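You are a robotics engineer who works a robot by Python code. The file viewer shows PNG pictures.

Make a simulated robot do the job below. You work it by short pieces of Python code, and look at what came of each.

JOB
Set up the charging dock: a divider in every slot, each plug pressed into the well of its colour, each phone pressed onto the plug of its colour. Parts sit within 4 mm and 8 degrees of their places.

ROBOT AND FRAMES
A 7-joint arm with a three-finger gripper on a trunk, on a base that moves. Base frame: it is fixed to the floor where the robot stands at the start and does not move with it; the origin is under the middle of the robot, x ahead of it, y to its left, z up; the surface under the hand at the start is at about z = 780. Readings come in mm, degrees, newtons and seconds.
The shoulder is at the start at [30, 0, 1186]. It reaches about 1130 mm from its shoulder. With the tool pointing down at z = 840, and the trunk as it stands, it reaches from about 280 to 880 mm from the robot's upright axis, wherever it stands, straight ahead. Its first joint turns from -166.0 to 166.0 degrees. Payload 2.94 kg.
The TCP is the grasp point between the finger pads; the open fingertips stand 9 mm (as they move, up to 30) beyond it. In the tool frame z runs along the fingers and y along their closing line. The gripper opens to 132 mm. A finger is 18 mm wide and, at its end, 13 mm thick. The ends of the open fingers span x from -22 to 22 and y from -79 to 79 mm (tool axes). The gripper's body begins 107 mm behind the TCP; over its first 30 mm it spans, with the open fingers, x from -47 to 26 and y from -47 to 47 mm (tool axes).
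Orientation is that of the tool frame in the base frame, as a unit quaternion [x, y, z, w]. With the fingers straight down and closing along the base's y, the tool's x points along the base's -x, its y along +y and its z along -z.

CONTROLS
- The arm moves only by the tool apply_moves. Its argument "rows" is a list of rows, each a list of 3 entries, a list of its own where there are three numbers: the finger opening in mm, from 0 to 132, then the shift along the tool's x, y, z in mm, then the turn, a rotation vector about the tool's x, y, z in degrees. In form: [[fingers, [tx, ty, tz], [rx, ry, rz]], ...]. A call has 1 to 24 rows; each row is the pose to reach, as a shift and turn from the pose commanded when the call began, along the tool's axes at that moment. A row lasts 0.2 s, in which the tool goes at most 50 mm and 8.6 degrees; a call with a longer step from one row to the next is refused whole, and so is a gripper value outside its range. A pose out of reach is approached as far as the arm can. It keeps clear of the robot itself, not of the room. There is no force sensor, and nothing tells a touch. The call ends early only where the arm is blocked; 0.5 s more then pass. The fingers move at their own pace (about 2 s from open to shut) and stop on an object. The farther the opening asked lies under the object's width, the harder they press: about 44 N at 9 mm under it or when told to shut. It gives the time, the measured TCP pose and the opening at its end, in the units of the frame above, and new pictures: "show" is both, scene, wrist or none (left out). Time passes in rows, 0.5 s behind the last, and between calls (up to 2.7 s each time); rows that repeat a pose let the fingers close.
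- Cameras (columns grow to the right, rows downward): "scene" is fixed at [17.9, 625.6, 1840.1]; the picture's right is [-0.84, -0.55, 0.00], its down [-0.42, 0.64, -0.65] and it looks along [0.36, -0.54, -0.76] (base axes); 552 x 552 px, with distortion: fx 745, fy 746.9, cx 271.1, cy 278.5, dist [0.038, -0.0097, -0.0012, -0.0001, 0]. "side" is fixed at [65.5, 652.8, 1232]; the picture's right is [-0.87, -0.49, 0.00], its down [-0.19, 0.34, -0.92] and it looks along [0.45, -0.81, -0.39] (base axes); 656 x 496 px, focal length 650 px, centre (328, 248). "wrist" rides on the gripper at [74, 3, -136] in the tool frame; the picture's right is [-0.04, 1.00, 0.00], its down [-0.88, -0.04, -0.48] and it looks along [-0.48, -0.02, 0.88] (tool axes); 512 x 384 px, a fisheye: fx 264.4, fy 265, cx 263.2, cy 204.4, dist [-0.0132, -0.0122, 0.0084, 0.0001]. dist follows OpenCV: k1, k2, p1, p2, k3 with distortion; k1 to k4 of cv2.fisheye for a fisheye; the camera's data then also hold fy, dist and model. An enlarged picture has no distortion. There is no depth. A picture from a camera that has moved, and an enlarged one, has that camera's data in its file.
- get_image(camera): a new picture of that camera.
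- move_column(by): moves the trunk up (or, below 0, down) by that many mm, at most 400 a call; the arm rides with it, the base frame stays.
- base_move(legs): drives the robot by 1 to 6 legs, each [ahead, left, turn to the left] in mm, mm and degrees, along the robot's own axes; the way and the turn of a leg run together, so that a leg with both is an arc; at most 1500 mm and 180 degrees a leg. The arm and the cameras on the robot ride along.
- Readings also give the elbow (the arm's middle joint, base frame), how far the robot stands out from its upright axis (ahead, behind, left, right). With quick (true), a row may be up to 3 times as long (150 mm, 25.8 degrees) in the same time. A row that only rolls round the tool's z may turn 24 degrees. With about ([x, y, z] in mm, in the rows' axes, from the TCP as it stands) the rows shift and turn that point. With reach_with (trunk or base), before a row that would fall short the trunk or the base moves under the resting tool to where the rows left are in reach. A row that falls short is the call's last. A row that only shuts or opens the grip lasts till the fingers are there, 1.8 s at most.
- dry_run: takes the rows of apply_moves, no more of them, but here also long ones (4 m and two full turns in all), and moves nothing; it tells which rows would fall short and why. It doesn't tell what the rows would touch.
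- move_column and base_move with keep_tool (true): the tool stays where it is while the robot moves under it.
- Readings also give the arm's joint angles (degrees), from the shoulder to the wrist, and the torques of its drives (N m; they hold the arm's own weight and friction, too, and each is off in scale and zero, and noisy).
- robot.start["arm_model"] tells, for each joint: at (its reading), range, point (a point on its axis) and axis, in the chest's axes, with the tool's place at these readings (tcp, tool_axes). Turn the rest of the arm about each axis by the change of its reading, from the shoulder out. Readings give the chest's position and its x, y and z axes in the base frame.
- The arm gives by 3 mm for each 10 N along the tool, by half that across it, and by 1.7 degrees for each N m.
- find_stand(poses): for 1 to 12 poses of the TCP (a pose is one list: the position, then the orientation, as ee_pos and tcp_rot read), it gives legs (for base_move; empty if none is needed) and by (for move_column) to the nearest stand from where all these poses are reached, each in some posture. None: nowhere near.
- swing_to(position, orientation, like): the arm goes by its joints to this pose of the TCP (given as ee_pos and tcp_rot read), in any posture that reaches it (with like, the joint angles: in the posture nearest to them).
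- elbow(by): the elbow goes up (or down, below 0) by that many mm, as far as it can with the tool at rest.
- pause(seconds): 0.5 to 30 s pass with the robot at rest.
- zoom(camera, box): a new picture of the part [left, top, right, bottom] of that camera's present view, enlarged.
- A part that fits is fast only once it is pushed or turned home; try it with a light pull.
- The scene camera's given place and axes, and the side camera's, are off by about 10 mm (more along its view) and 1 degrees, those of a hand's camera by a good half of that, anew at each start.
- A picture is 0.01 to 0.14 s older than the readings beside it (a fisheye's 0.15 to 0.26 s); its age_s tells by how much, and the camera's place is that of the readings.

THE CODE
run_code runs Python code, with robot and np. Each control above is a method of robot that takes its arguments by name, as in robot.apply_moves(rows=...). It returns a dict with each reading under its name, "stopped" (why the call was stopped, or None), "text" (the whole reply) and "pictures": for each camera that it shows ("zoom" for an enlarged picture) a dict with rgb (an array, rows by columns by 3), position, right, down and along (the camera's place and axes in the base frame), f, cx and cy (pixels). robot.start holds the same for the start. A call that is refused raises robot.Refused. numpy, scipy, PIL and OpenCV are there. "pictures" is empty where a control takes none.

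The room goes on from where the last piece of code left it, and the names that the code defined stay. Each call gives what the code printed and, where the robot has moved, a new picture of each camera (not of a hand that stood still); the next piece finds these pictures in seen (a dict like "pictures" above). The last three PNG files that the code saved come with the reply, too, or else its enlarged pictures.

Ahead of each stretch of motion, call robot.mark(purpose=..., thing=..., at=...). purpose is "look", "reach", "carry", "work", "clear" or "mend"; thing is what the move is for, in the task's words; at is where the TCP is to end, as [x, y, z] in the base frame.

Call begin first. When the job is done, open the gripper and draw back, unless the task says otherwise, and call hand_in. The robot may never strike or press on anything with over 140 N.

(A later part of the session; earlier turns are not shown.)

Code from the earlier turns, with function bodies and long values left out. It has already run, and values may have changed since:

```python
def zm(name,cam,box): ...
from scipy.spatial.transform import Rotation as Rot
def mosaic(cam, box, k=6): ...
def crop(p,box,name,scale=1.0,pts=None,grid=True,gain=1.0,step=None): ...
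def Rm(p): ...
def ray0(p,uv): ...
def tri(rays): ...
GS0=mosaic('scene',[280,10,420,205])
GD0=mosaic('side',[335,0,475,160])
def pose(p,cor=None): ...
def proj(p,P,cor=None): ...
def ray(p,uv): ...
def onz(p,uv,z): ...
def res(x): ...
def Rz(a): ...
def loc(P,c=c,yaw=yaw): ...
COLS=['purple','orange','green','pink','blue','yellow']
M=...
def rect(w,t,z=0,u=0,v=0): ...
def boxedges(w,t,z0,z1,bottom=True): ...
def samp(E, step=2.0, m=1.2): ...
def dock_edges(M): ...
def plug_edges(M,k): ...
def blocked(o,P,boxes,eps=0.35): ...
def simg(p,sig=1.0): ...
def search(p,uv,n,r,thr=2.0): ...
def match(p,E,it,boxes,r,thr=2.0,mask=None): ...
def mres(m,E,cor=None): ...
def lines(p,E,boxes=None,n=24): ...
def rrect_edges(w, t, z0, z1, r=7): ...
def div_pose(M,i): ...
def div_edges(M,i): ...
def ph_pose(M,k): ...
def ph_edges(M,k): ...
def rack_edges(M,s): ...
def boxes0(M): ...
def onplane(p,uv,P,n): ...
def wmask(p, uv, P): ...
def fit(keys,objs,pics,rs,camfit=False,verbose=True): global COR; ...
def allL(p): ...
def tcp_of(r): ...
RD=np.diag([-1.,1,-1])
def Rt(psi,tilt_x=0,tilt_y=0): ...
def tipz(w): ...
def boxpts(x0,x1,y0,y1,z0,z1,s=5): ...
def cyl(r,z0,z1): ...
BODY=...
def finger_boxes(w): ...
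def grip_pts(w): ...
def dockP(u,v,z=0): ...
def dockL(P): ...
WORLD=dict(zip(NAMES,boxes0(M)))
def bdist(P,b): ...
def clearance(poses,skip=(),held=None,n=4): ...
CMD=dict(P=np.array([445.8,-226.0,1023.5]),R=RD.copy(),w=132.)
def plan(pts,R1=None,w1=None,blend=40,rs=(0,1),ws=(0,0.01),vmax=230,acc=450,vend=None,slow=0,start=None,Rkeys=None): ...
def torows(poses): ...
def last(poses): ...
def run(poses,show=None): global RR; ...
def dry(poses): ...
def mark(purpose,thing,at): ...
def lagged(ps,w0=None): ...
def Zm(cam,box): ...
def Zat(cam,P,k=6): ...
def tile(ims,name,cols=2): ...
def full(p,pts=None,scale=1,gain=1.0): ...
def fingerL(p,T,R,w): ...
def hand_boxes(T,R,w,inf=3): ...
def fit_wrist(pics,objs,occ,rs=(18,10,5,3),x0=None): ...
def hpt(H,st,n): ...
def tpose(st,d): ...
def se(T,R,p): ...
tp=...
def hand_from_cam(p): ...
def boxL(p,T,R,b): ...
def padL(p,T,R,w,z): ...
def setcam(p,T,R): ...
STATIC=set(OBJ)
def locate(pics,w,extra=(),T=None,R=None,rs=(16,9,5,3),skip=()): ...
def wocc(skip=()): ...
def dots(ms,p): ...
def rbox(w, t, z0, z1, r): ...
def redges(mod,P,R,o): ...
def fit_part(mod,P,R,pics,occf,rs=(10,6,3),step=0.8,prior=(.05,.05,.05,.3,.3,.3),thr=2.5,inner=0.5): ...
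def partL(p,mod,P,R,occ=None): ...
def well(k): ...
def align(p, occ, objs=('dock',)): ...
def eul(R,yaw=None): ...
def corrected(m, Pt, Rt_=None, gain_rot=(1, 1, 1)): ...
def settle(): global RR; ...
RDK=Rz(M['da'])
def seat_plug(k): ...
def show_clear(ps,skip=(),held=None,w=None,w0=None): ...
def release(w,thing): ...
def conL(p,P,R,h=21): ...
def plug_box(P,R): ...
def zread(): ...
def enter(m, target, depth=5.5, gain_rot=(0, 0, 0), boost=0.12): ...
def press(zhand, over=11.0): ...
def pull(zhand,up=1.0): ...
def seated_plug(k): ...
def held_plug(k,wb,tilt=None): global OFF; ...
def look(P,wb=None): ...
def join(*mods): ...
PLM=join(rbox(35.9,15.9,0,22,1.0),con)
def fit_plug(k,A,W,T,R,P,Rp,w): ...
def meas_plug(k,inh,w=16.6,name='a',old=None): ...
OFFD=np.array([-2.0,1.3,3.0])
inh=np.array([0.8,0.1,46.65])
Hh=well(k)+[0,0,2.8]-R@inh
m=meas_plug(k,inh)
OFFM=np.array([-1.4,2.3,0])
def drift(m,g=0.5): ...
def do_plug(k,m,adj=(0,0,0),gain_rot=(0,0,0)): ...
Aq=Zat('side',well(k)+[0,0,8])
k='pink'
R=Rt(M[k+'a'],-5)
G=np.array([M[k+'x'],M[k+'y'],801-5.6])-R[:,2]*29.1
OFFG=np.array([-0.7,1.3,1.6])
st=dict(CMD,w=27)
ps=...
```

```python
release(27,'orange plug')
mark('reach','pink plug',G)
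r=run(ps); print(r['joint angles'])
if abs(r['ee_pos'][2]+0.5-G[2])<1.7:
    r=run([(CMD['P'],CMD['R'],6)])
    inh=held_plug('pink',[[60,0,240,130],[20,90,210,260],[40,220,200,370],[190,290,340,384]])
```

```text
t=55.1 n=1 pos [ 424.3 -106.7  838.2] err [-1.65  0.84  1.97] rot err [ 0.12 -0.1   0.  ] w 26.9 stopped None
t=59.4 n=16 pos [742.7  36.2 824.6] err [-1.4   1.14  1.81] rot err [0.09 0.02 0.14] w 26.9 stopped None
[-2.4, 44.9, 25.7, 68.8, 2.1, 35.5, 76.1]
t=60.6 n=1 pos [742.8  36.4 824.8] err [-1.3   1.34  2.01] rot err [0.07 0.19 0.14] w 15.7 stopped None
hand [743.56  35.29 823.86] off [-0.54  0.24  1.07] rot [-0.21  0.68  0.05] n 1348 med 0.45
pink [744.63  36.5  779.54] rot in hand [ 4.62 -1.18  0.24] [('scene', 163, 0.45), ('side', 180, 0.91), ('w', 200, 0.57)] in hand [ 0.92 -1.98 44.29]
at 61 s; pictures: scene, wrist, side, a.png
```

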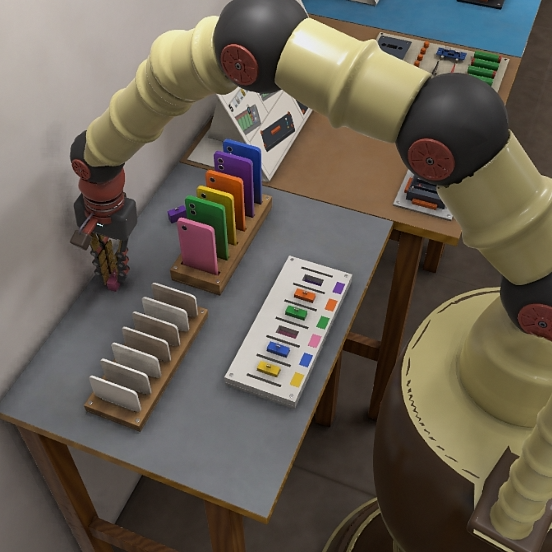

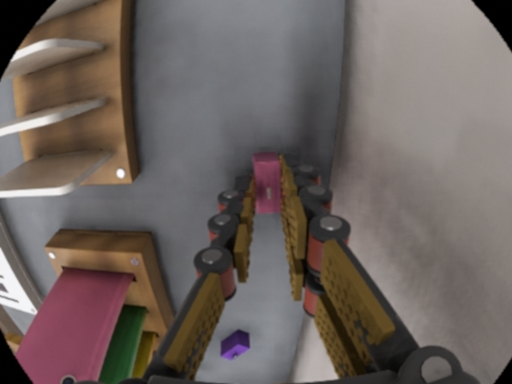

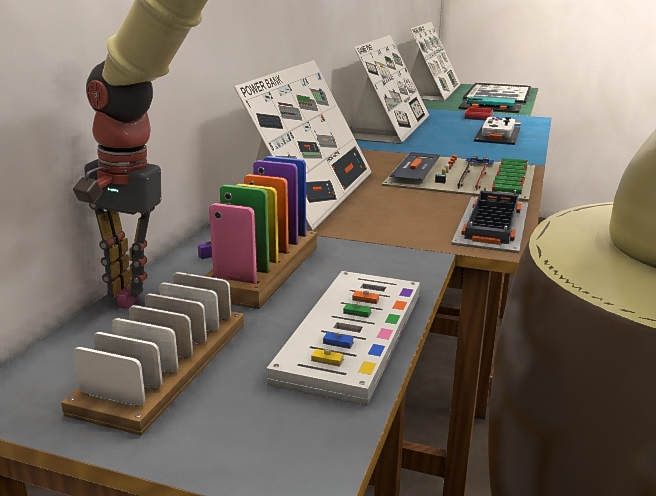

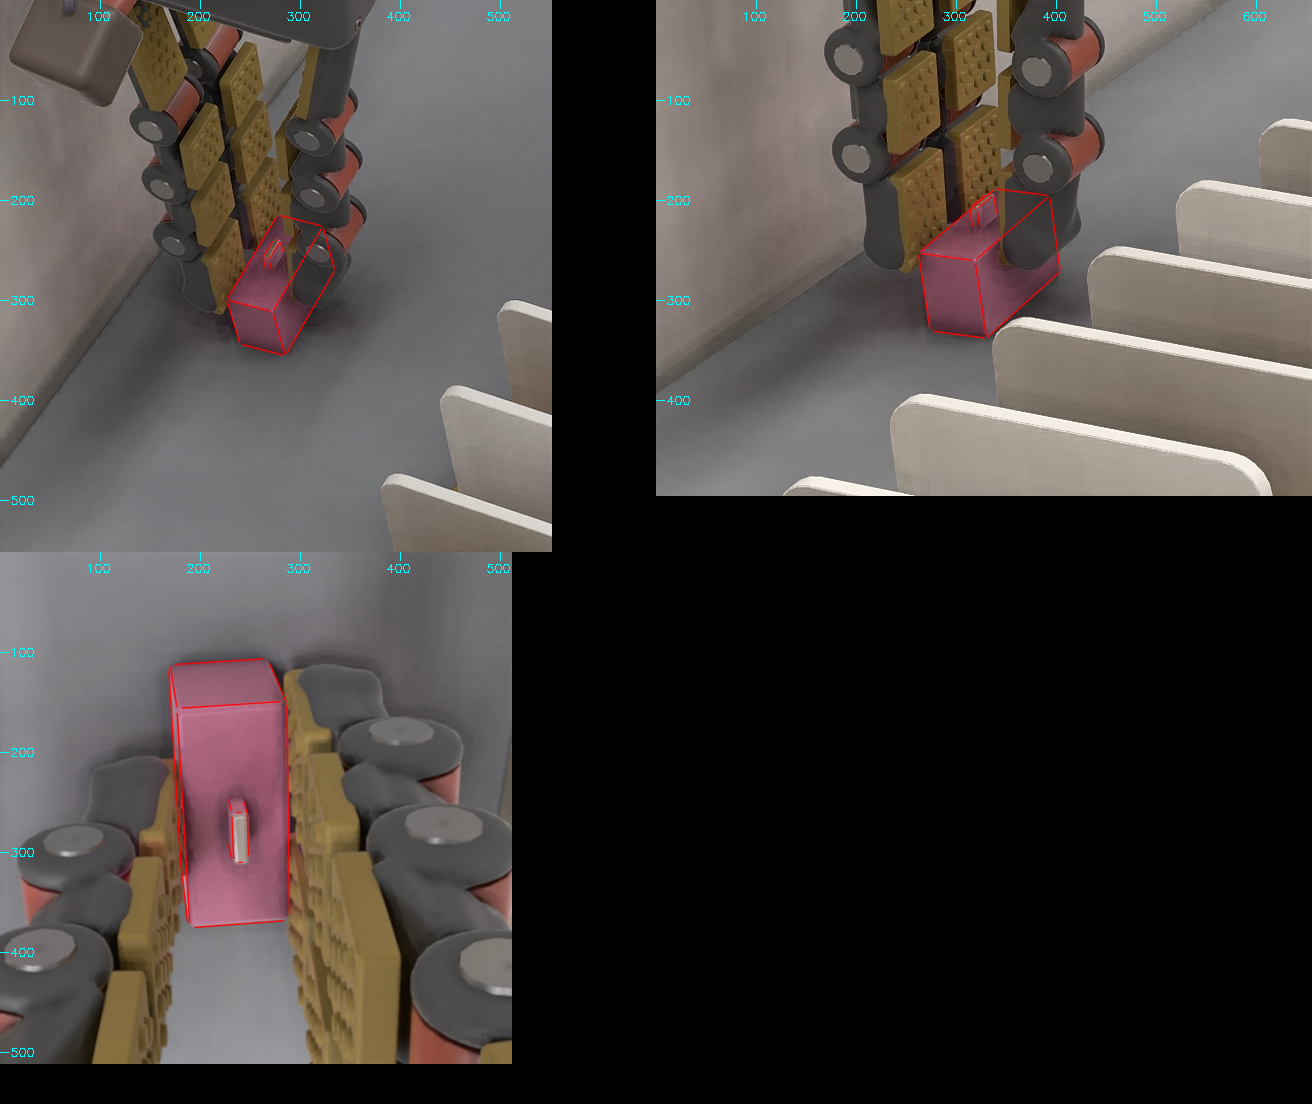

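```python
OFFD=np.array([-1.3,2.3,3.0]); k='pink'; inh=np.array([0.9,-1.8,45.0]); R=Rt(M['da'],-4.6); Hh=well(k)+[0,0,3.2]-R@inh
ps=plan([CMD['P']-CMD['R'][:,2]*112,[560,10,932],Hh-OFFD+[0,0,50],Hh-OFFD],R,blend=[38,70,30],rs=(85,-45),vend=35,slow=5)
show_clear(ps,skip=('table',),held=boxpts(-18,18,-10,8,23,45),w=16); dry(ps)
mark('carry','pink plug',well(k)+[0,0,-14]-R@inh)
r=run(ps); settle(); OFF=OFFD.copy()
def meas_plug(k,inh,w=16.6,name='a',old=None,Rin=None):
    Rin=RD if Rin is None else Rin
    A,W=(old['A'],old['W']) if old else look(well(k)+[0,0,8])
    T=CMD['P']+OFF; R=CMD['R']; P=T+R@inh; Rp=R@Rin
    big=(P+[0,0,10.5],Rp,[21,11,13])
    T,R=(old['T'],old['R']) if old else locate(W,w,extra=[big],rs=(22,12,6,3))
    P=T+R@inh; Rp=R@Rin
    print('prediction',(P-well(k))@RDK,'align',[align(p,wocc(['pl'+k])+[big]+hand_boxes(T,R,w,3)) for p in A])
    P,Rp,info,ms=fit_plug(k,A,W,T,R,P,Rp,w)
    print('plug in well frame',(P-well(k))@RDK,'rot',eul(Rp),info,'in hand',(P-T)@R)
    ims=[]
    for p,hw in zip(A+[W[0]],(90,110,190)):
        u=proj(p,P+[0,0,10]); occ=[plug_box(P,Rp),WORLD['dock']]
        ims.append(crop(p,[u[0]-hw,u[1]-hw*.8,u[0]+hw,u[1]+hw*.8],None,300/hw,gain=1.3,pts=partL(p,PLM,P,Rp,occ)+lines(p,dock_edges(M),occ)))
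    u=proj(W[0],P+Rp@[-18,0,5]); ims.append(crop(W[0],[u[0]-100,u[1]-80,u[0]+100,u[1]+80],None,3,gain=1.3))
    tile(ims,name)
    return dict(P=P,Rp=Rp,T=T,R=R,A=A,W=W)
Rin=R.T@RDK
m=meas_plug(k,inh,Rin=Rin)
```

```text
rows 16 [(('held', 'dock'), 1.1), (('fingers', 'wall'), 11.2), (('body', 'wall'), 13.9), (('fingers', 'plgreen'), 15.0), (('fingers', 'dock'), 16.2)]
every row is in reach
t=64.2 n=16 pos [409.2 -25.3 851. ] err [-2.73  2.08  2.81] rot err [-0.01  0.17  0.02] w 15.7 stopped None
rest 64.7 pos [409.6, -25.3, 851.1] err [-2.33  2.08  2.91] w 15.7 q [7.0, 6.8, 47.7, 110.1, 14.9, 17.3, -31.4] tau [-0.61, -20.36, -19.07, -3.92, 0.12, 0.06, -0.03]
hand [410.15 -24.72 850.66] off [-1.79  2.66  2.47] rot [-0.33  0.14  0.04] n 1549 med 0.37
prediction [-0.57  0.2   2.67] align [array([0.2 , 0.13]), array([ 0.01, -0.02])]
plug in well frame [-0.31 -0.03  1.92] rot [-0.39  0.05 -0.19] [('scene', 54, 0.24), ('side', 137, 0.22), ('w', 275, 0.56)] in hand [ 0.64 -2.08 45.73]
at 65 s; pictures: scene, wrist, side, a.png
```

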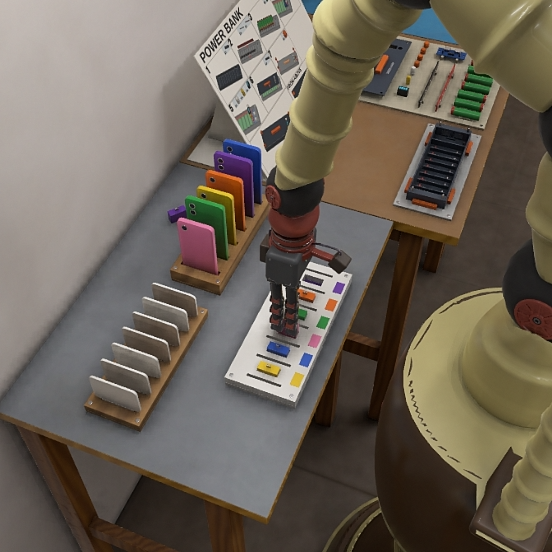

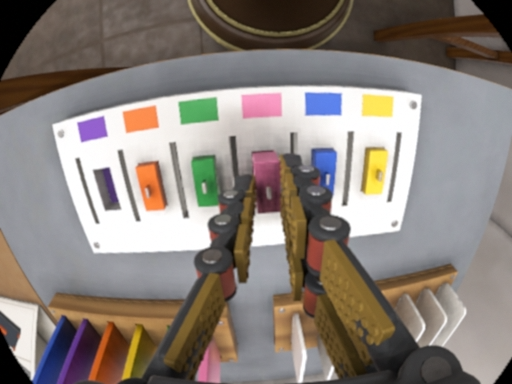

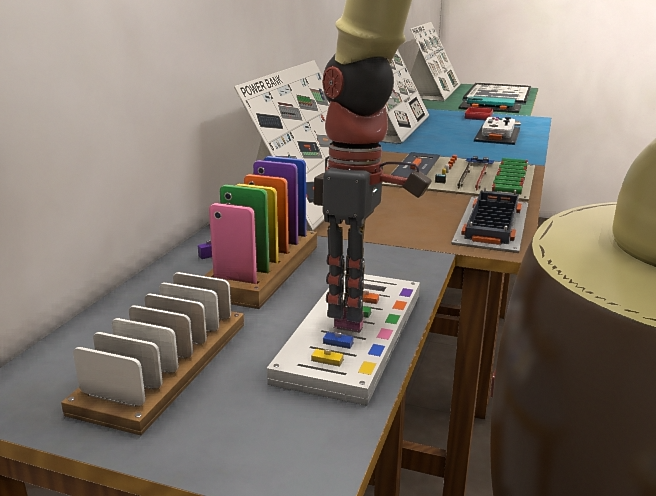

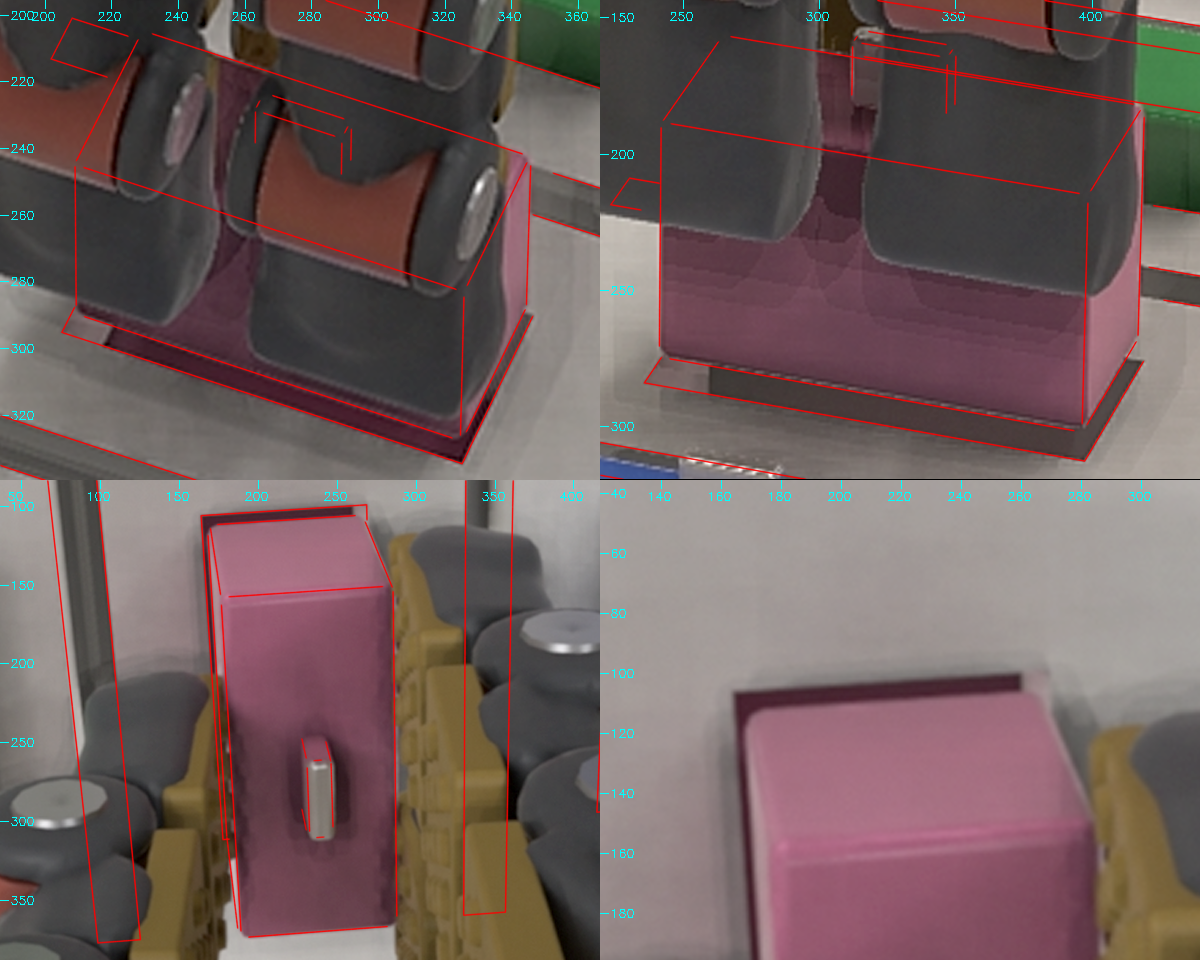

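```python
print(do_plug(k,m))
Aq=Zat('side',well(k)+[0,0,8]); crop(Aq,[200,150,460,350],'b',3,gain=1.4)
```

```text
t=66.1 n=5 pos [409.9 -24.9 844.3] err [-2.14  2.22  3.52] rot err [-0.01  0.17  0.02] w 15.7 stopped None
entered by about 4.9 of 5.5
t=67.6 n=6 pos [409.7 -24.6 834.7] err [-2.34  2.52 11.95] rot err [0.22 0.18 0.13] w 15.7 stopped None
pressed: tau [-0.02, -11.69, -13.25, -5.12, -0.08, -1.8, 0.06]
reading at home 834.7 expected 835.1831716447407
t=68.5 n=4 pos [409.6 -24.4 835. ] err [-2.44  2.72 -0.35] rot err [-0.01  0.17  0.02] w 15.7 stopped None
pull: rose 0.3 tau [-0.75, -24.38, -23.1, -5.89, 0.07, -0.01, 0.01]
True
at 69 s; pictures: scene, wrist, side, b.png
```

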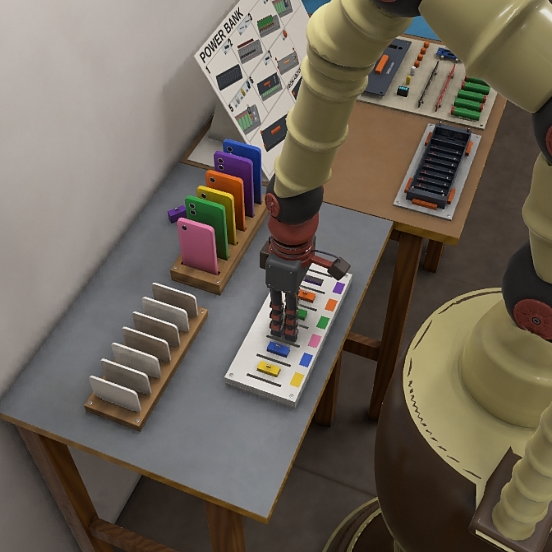

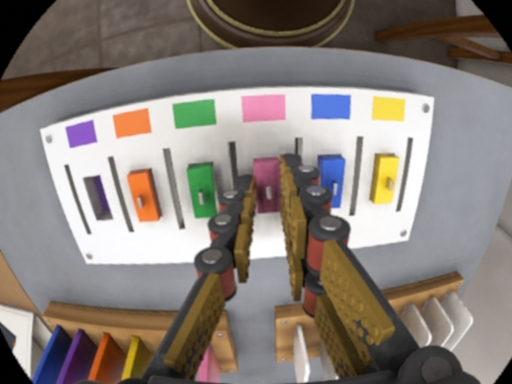

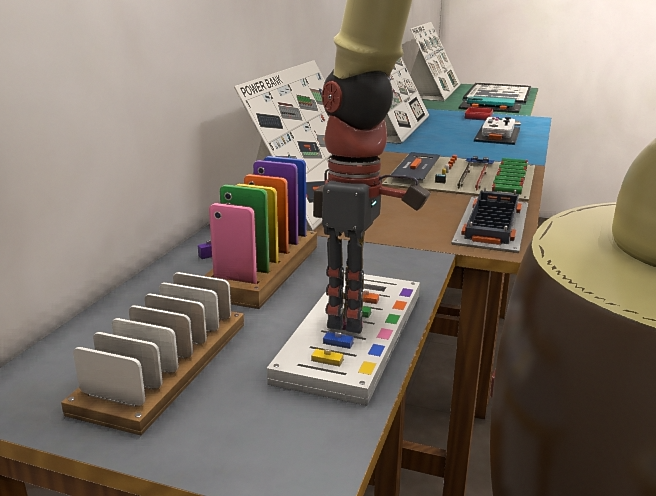

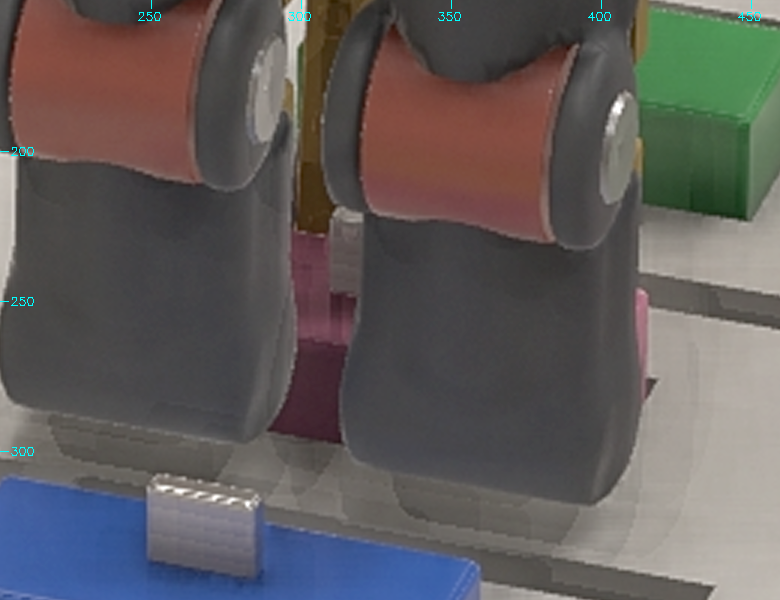

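```python
seat_plug('pink')
T,R=CMD['P']+np.array([-1.6,2.5,-0.5]),CMD['R']
cdir=np.array([-0.48,0,0.877]); Rcam=np.array([[0.877,0,0.48],[0,1,0],cdir]).T
def camE(c0,h): return np.array(boxedges(2*h[0],2*h[1],-h[2],h[2]))@Rcam.T+c0
Cs=[Zat(c_,T+R@[75,0,-140]) for c_ in ('scene','side')]
c0=np.array([78.5,1.5,-144.5]); h=[13,13,13]
T00,R00=tpose(0,tp[0])
ims=[crop(p,[150,130,450,400],None,2,gain=1.5,pts=lines(p,camE(c0,h)@R.T+T,n=2)) for p in Cs]
ims+=[crop(GS0,[490,400,790,670],None,2,gain=1.5,pts=lines(GS0,camE(c0,h)@R00.T+T00,n=2)),crop(GD0,[540,0,840,270],None,2,gain=1.5,pts=lines(GD0,camE(c0,h)@R00.T+T00,n=2))]
tile(ims,'a')
```

```text
at 69 s; pictures: a.png
```

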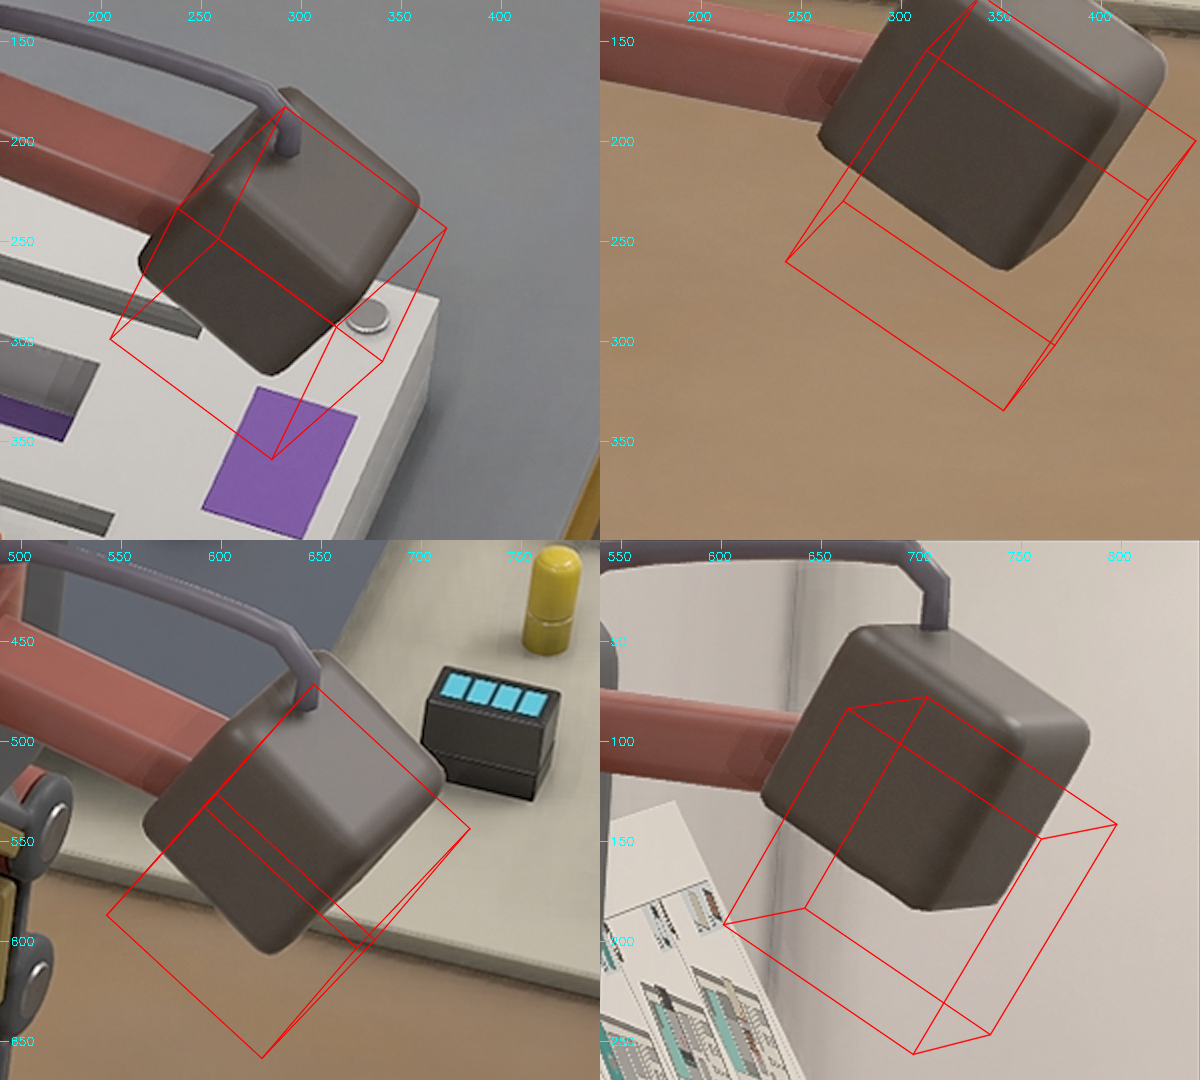

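```python
BODY['cam']=np.r_[boxpts(-14,14,-14,14,-14,20)@Rcam.T+[78.5,0,-154],boxpts(26,62,-8,8,-168,-152)]
k='purple'; R=Rt(M[k+'a']); G=np.array([M[k+'x'],M[k+'y'],824.6])
OFFG=np.array([-0.7,0.8,1.6])
st=dict(CMD,w=27)
ps=plan([CMD['P']+[0,0,50],[545,-95,1005],G-OFFG+[0,0,195],G-OFFG],R,27,blend=[35,70,55],rs=(25,-190),vend=40,slow=10,start=st)
show_clear(ps,skip=('table','plpurple','plpink','cnpink'),w0=27); dry(ps)
```

```text
rows 17 [(('fingers', 'cngreen'), 19.0), (('fingers', 'prack'), 20.7), (('fingers', 'plgreen'), 22.0), (('cam', 'phpurple'), 22.2), (('cam', 'phblue'), 23.0)]
every row is in reach
at 69 s; pictures: scene, wrist, side
```

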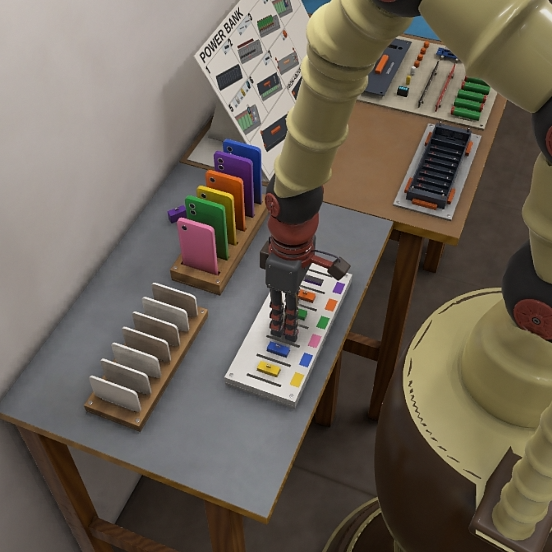

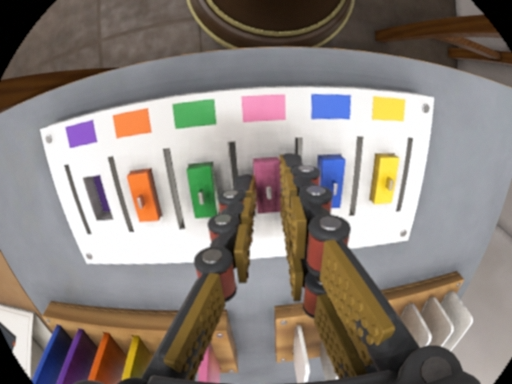

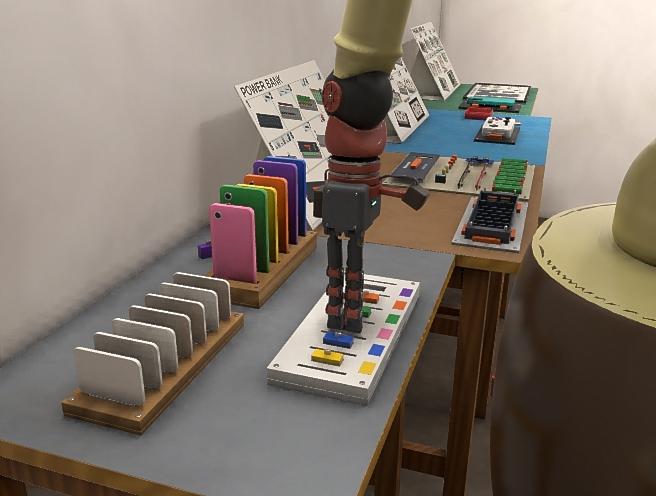

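```python
release(27,'pink plug')
mark('reach','purple plug',G)
r=run(ps); print(r['joint angles'])
if abs(r['ee_pos'][2]-G[2])<1.7:
    r=run([(CMD['P'],CMD['R'],6)])
    inh=held_plug('purple',[[290,0,430,130],[320,90,480,260],[330,200,500,370],[190,280,340,384],[60,0,240,130]])
```

```text
t=69.4 n=1 pos [410.5 -24.  839. ] err [-1.54  3.12  3.65] rot err [-0.02  0.29 -0.09] w 27.1 stopped None
t=73.9 n=17 pos [ 751.7 -159.8  825. ] err [-0.93  2.87  2.  ] rot err [ 0.04  0.16 -0.1 ] w 27.1 stopped None
[12.6, 51.0, 24.3, 57.2, 0.2, 47.4, -74.3]
t=75.3 n=1 pos [ 751.4 -159.9  825.1] err [-1.23  2.77  2.1 ] rot err [ 0.14  0.22 -0.1 ] w 15.8 stopped None
hand [ 751.65 -161.    824.83] off [-0.98  1.67  1.83] rot [ 0.1  -0.18 -0.04] n 1483 med 0.36
purple [ 751.56 -161.71  779.7 ] rot in hand [-0.21  1.33 -0.59] [('scene', 46, 0.64), ('side', 65, 0.25), ('w', 193, 0.68)] in hand [ 0.81 -0.18 45.13]
at 75 s; pictures: scene, wrist, side, a.png
```

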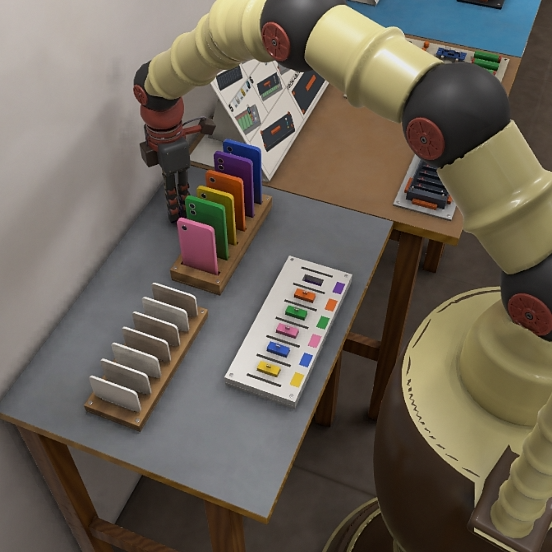

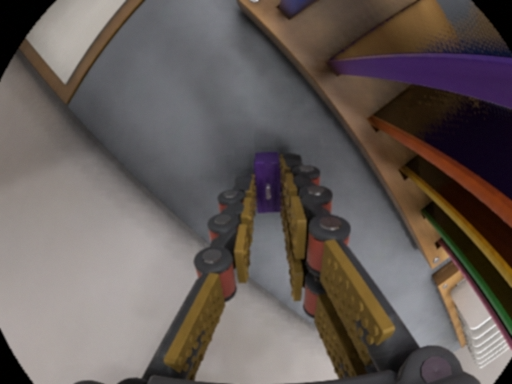

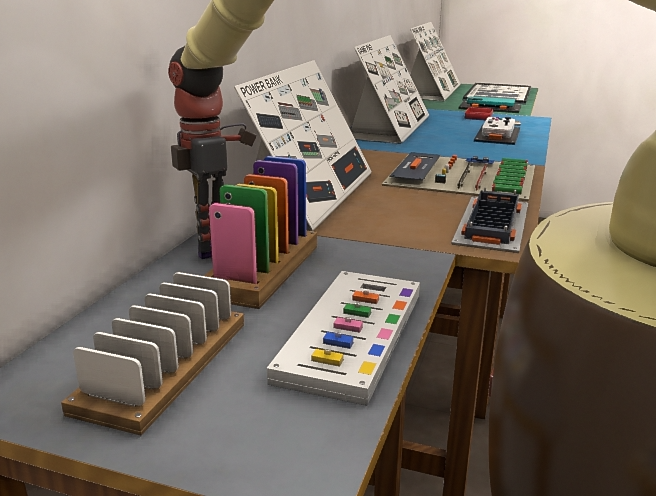

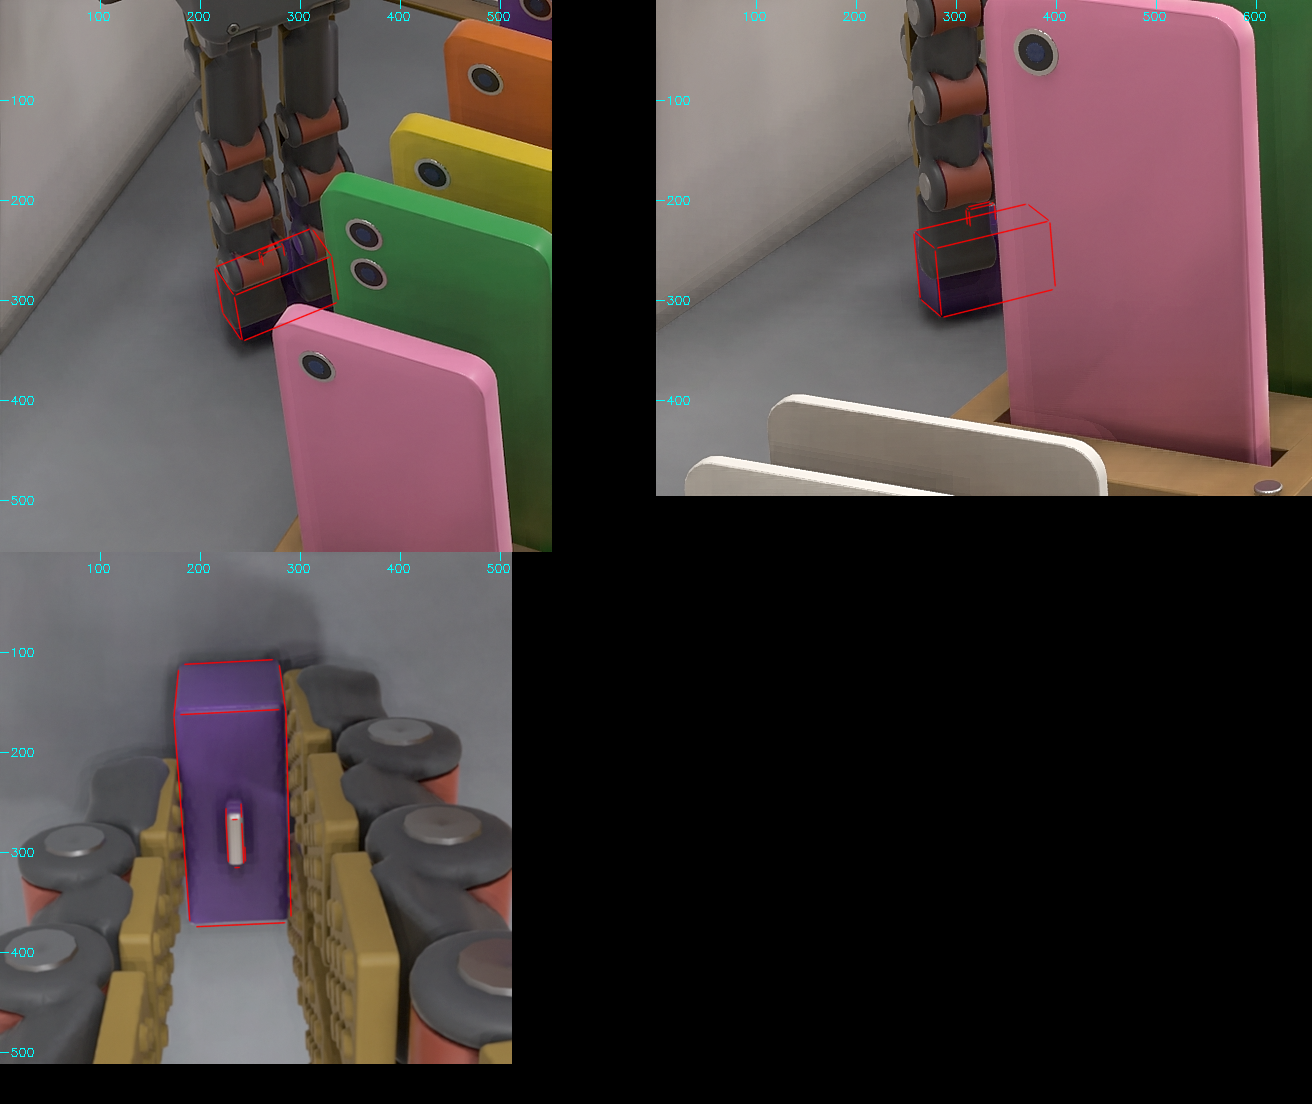

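```python
OFFD=np.array([-1.2,2.1,3.0]); k='purple'; inh=np.array([0.7,-0.2,45.7]); R=Rt(M['da']); Hh=well(k)+[0,0,2.8]-R@inh
ps=plan([CMD['P']+[0,0,210],[555,-155,1025],Hh-OFFD+[0,0,70],Hh-OFFD],R,blend=[55,65,40],rs=(170,-60),vend=35,slow=5)
show_clear(ps,skip=('table',),held=boxpts(-18,18,-8,8,23,46),w=16)
mark('carry','purple plug',well(k)+[0,0,-14]-R@inh)
r=run(ps); settle(); OFF=OFFD.copy()
m=meas_plug(k,inh)
```

```text
rows 16 [(('held', 'dock'), 1.1), (('fingers', 'plorange'), 17.4), (('fingers', 'dock'), 18.1), (('fingers', 'cnorange'), 21.0), (('body', 'wall'), 24.9)]
t=79.1 n=16 pos [ 429.7 -146.7  851.7] err [-3.67  2.58  3.21] rot err [-0.01  0.11  0.12] w 15.8 stopped None
rest 79.6 pos [429.9, -146.9, 851.9] err [-3.47  2.38  3.41] w 15.8 q [20.2, 10.1, 46.1, 104.7, -0.3, 18.9, -30.1] tau [-1.36, -21.37, -20.49, -5.03, -0.01, -0.03, -0.03]
hand [ 430.79 -146.76  851.78] off [-2.58  2.51  3.29] rot [-0.36  0.02 -0.02] n 1139 med 0.35
prediction [-1.36  0.37  3.09] align [array([0.12, 0.24]), array([-0.02,  0.02])]
plug in well frame [-1.5   0.51  3.19] rot [0.39 0.04 0.3 ] [('scene', 59, 0.17), ('side', 131, 0.21), ('w', 253, 0.96)] in hand [ 0.85 -0.05 45.61]
at 80 s; pictures: scene, wrist, side, a.png
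```

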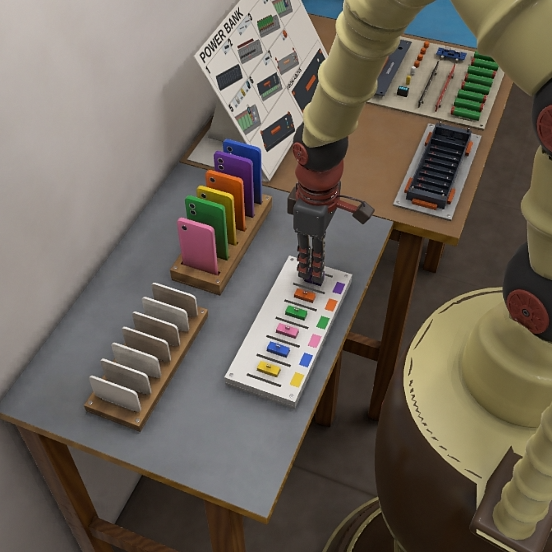

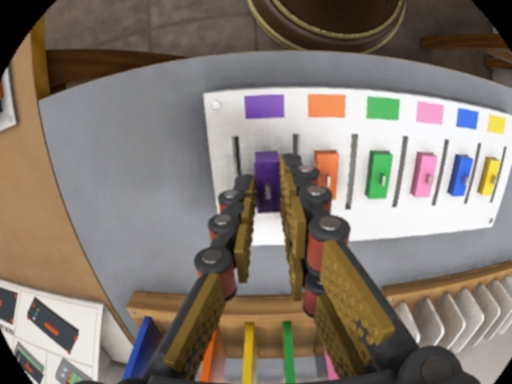

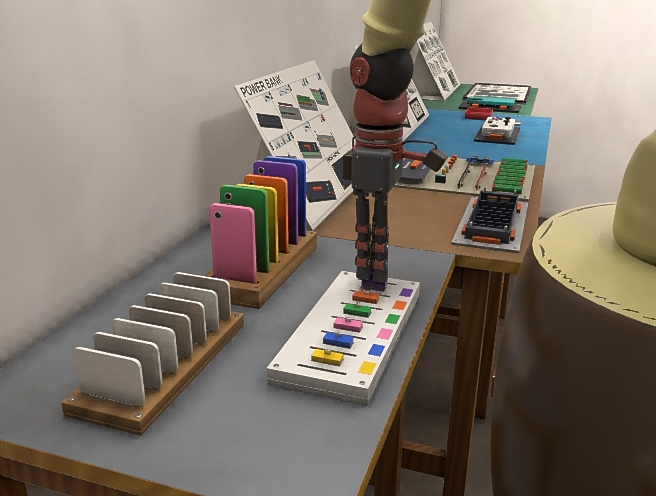

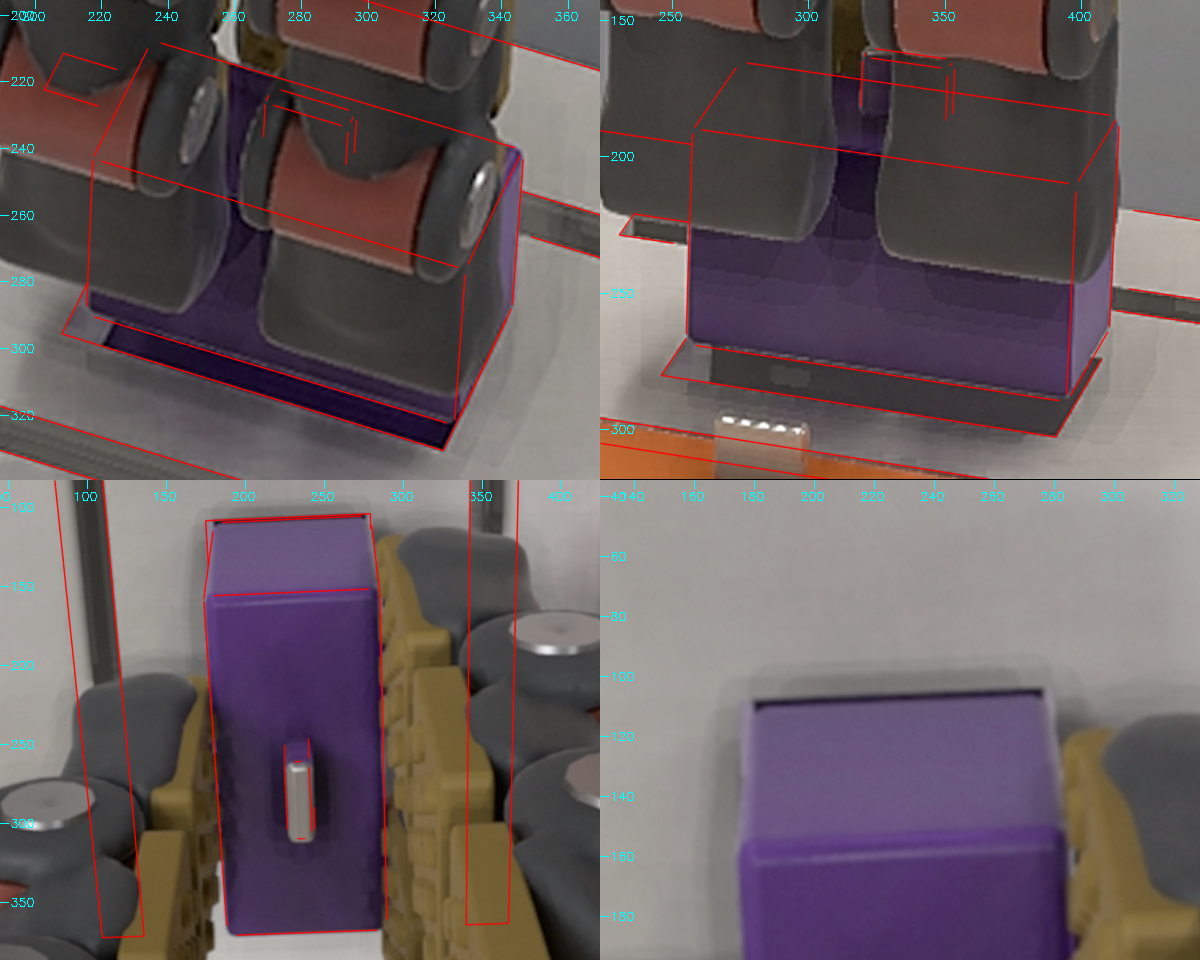

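```python
print(do_plug(k,m,(0,-0.1,0)))
Aq=Zat('side',well(k)+[0,0,8]); crop(Aq,[200,150,460,350],'b',3,gain=1.4)
```

```text
t=81.0 n=5 pos [ 431.6 -145.8  843.6] err [-2.74  3.51  3.79] rot err [0.1  0.12 0.12] w 15.8 stopped None
entered by about 5.1 of 5.5
t=82.4 n=6 pos [ 431.1 -147.5  835.2] err [-3.24  1.81 12.6 ] rot err [0.09 0.24 0.12] w 15.8 stopped None
pressed: tau [-1.21, -14.9, -15.42, -6.01, 0.4, -2.09, -0.01]
reading at home 835.2 expected 834.7126773618922
t=83.4 n=4 pos [ 431.1 -147.5  835.4] err [-3.24  1.81  0.2 ] rot err [0.09 0.24 0.  ] w 15.8 stopped None
pull: rose 0.2 tau [-0.58, -27.48, -24.96, -8.08, -0.05, -0.71, -0.03]
True
at 83 s; pictures: scene, wrist, side, b.png
```

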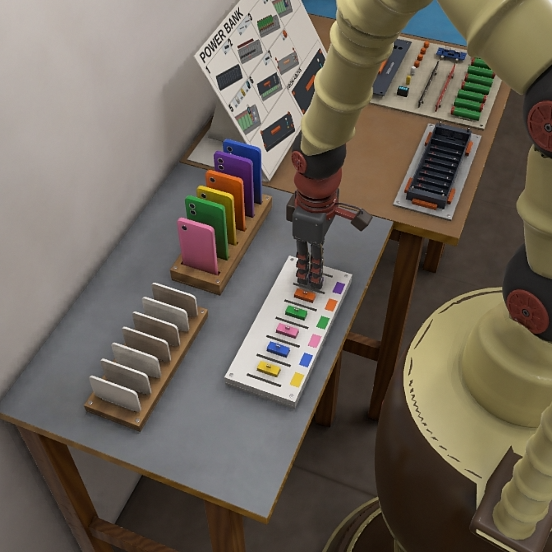

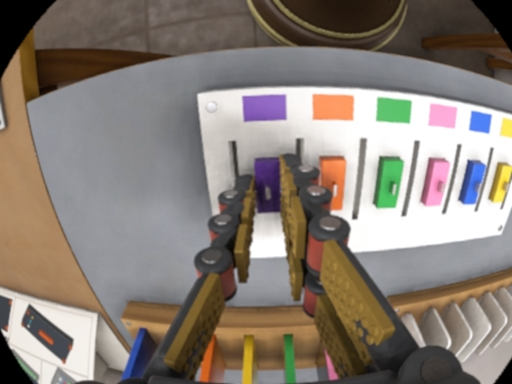

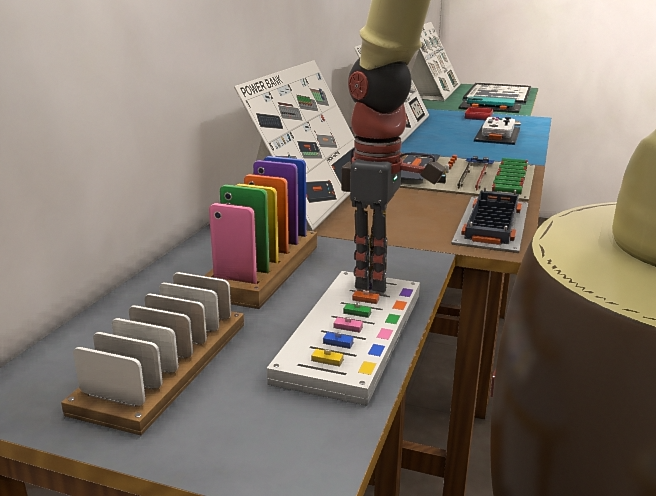

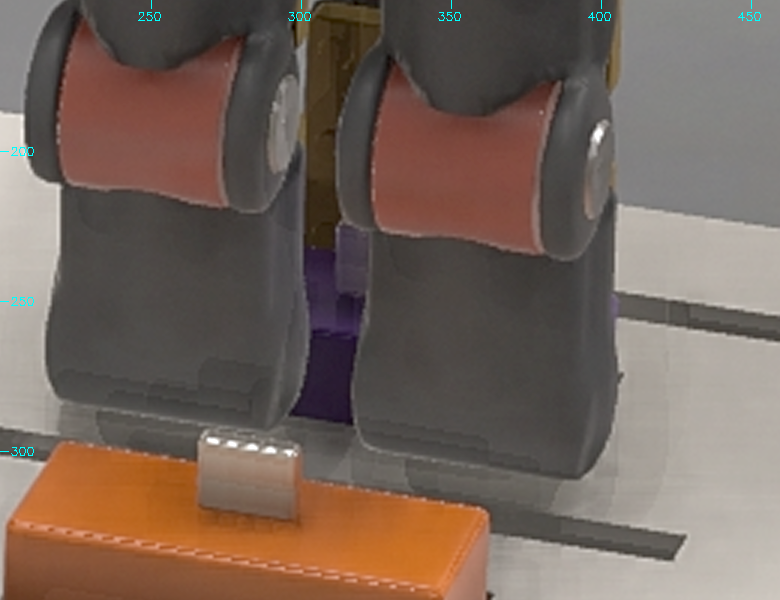

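```python
seat_plug('purple')
def slot(i): return dockP(0,(i-3)*42,0)
def div_grasp(i):
    cc_,_=div_pose(M,i); return cc_+[0,0,M['vH']-19+27.5]
OFFG=np.array([-1.2,1.8,2.0])
def reach_div(i,first=False):
    G=div_grasp(i); R=Rt(M['ra']); st=dict(CMD,w=18 if not first else 27)
    up=G-OFFG+[0,0,48]
    if first: way=[CMD['P']+[0,0,45],dockP(105,5,112)-OFFG,up,G-OFFG]; bl=[30,70,30]
    else: way=[CMD['P']+[0,0,44],up,G-OFFG]; bl=[25,28]
    ps=plan(way,R,18,blend=bl,ws=(0.15,0.3),vend=45,slow=14,start=st)
    show_clear(ps,skip=('table',),w0=st['w']); return G,ps
G,ps=reach_div(0,True)
release(27,'purple plug')
mark('reach','divider',G)
r=run(ps)
if np.abs(np.array(r['ee_pos'])-G).max()<3.5: r=run([(CMD['P'],CMD['R'],0)])
```

```text
rows 11 [(('fingers', 'v1'), 0.4), (('fingers', 'v0'), 7.0), (('fingers', 'cnpurple'), 17.8), (('fingers', 'cnorange'), 19.0), (('fingers', 'plpurple'), 21.7)]
t=84.4 n=1 pos [ 433.  -147.2  839.2] err [-1.34  2.11  4.  ] rot err [0.09 0.24 0.  ] w 27.0 stopped None
t=87.8 n=11 pos [602.6  37.  866.7] err [-0.2   0.63  2.92] rot err [-0.   -0.   -0.03] w 18.0 stopped None
t=89.0 n=1 pos [602.7  37.5 866.9] err [-0.1   1.13  3.12] rot err [ 0.11  0.01 -0.03] w 4.3 stopped None
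at 89 s; pictures: scene, wrist, side
```

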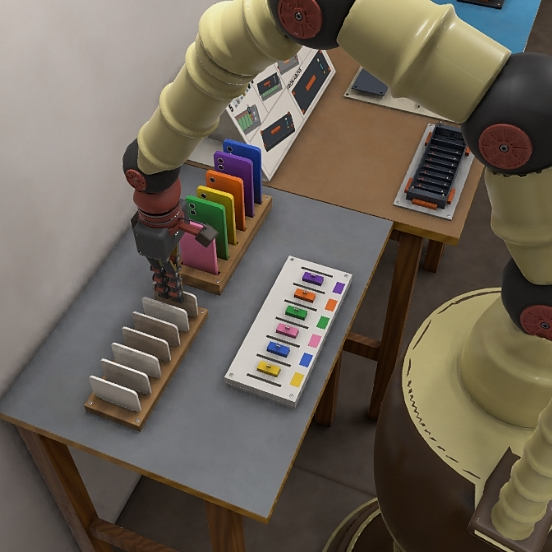

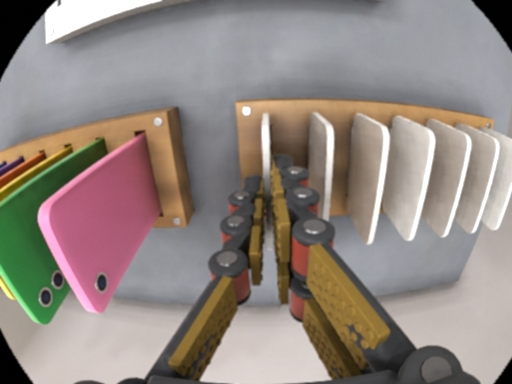

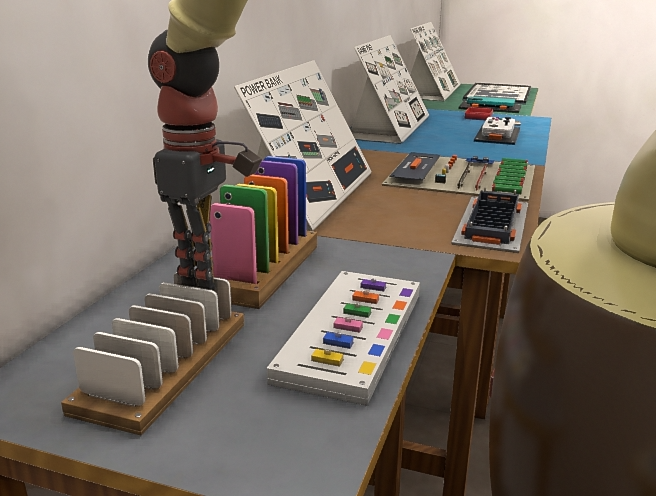

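```python
for k_ in COLS: seated_plug(k_)
def plate(w,t,z0,z1,rc,r):
    # plate with large corner radii rc in its plane and small edge radius r
    A,_=rbox(w,t,z0,z1,r); out=[]
    for e in A:
        d=e[1]-e[0]; L=np.linalg.norm(d); d=d/L
        if abs(d[1])>0.5: continue
        out.append([e[0]+d*(rc-r),e[1]-d*(rc-r),e[2],e[3]])
    return np.array(out),r
# divider frame: origin in the middle of the plate's lower edge
DV=dict(W=84.,H=57.,T=4.,tw=60.,tl=15.,tt=4.)
def divmod_(tongue=True):
    pl=plate(DV['W'],DV['T'],0,DV['H'],9,0.4)
    A=pl[0]; bot=(A[:,0,2]<1)&(A[:,1,2]<1); pl=(A[~bot],0.4)
    if not tongue: return pl
    tg=rbox(DV['tw'],DV['tt'],-DV['tl'],0,0.3); A=tg[0]; tg=(A[~((A[:,0,2]>-1)&(A[:,1,2]>-1))],0.3)
    return join(pl,tg)
def div_boxes(P,R): return [(P+R[:,2]*DV['H']/2,R,[DV['W']/2,DV['T']/2,DV['H']/2]),(P-R[:,2]*DV['tl']/2,R,[DV['tw']/2,DV['tt']/2,DV['tl']/2])]
def held_div(i):
    global OFF
    OFF=OFFG.copy(); STATIC.discard(f'v{i}'); WORLD.pop(f'v{i}',None)
    cc_,Rr=div_pose(M,i); P=cc_+[0,0,M['vH']-DV['H']]
    A,W=look(P+[0,0,35],[[215,90,330,205],[300,90,430,240],[110,90,250,240],[10,120,150,300]])
    T,R=locate(W,4,extra=div_boxes(P,Rr),rs=(18,10,5,3))
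    P,Rp,info,ms=fit_part(divmod_(False),P,Rr,A+[W[0]],lambda P,Rp:wocc()+div_boxes(P,Rp)+hand_boxes(T,R,4.6,0.5),rs=(6,4,3),prior=(.05,.05,.05,2,2,2))
    inh=(P-T)@R; Rin=R.T@Rp; print('divider',(P-cc_)@RDK,'rot',eul(Rp),'rot in hand',Rot.from_matrix(Rin@RD).as_rotvec(degrees=True),info,'in hand',inh)
    tile([full(p,partL(p,divmod_(False),P,Rp,div_boxes(P,Rp)),gain=1.3) for p in A+[W[0]]],'a'); return inh,Rin
inh,Rin=held_div(0)
```

```text
purple seated [ -0.04   0.01 -13.82] [0.08 0.46 0.02] [('scene', 153, 0.1), ('side', 156, 0.57)]
orange seated [ -0.31  -0.13 -13.53] [-1.51  0.05  0.  ] [('scene', 155, 0.24), ('side', 158, 0.52)]
green seated [ -0.2   -0.39 -13.11] [-2.85 -0.   -0.01] [('scene', 153, 0.58), ('side', 152, 0.36)]
pink seated [ -0.03  -0.33 -13.84] [-1.61  0.18  0.01] [('scene', 157, 0.34), ('side', 151, 0.99)]
blue seated [ -0.05   0.09 -13.21] [-0.54  0.1  -0.6 ] [('scene', 157, 0.4), ('side', 147, 0.34)]
yellow seated [  0.01  -0.32 -13.88] [-1.62 -0.19 -0.01] [('scene', 157, 0.29), ('side', 157, 1.2)]
hand [602.8   37.65 867.17] off [-0.    1.28  3.39] rot [-0.27  0.14 -0.01] n 2061 med 0.53
divider [ 0.21 -0.8   2.58] rot [ 0.29 -0.38 -0.04] rot in hand [-0.53 -0.57  0.07] [('scene', 137, 0.12), ('side', 135, 0.21), ('w', 163, 0.47)] in hand [ 0.66  0.19 66.36]
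at 89 s; pictures: a.png
```

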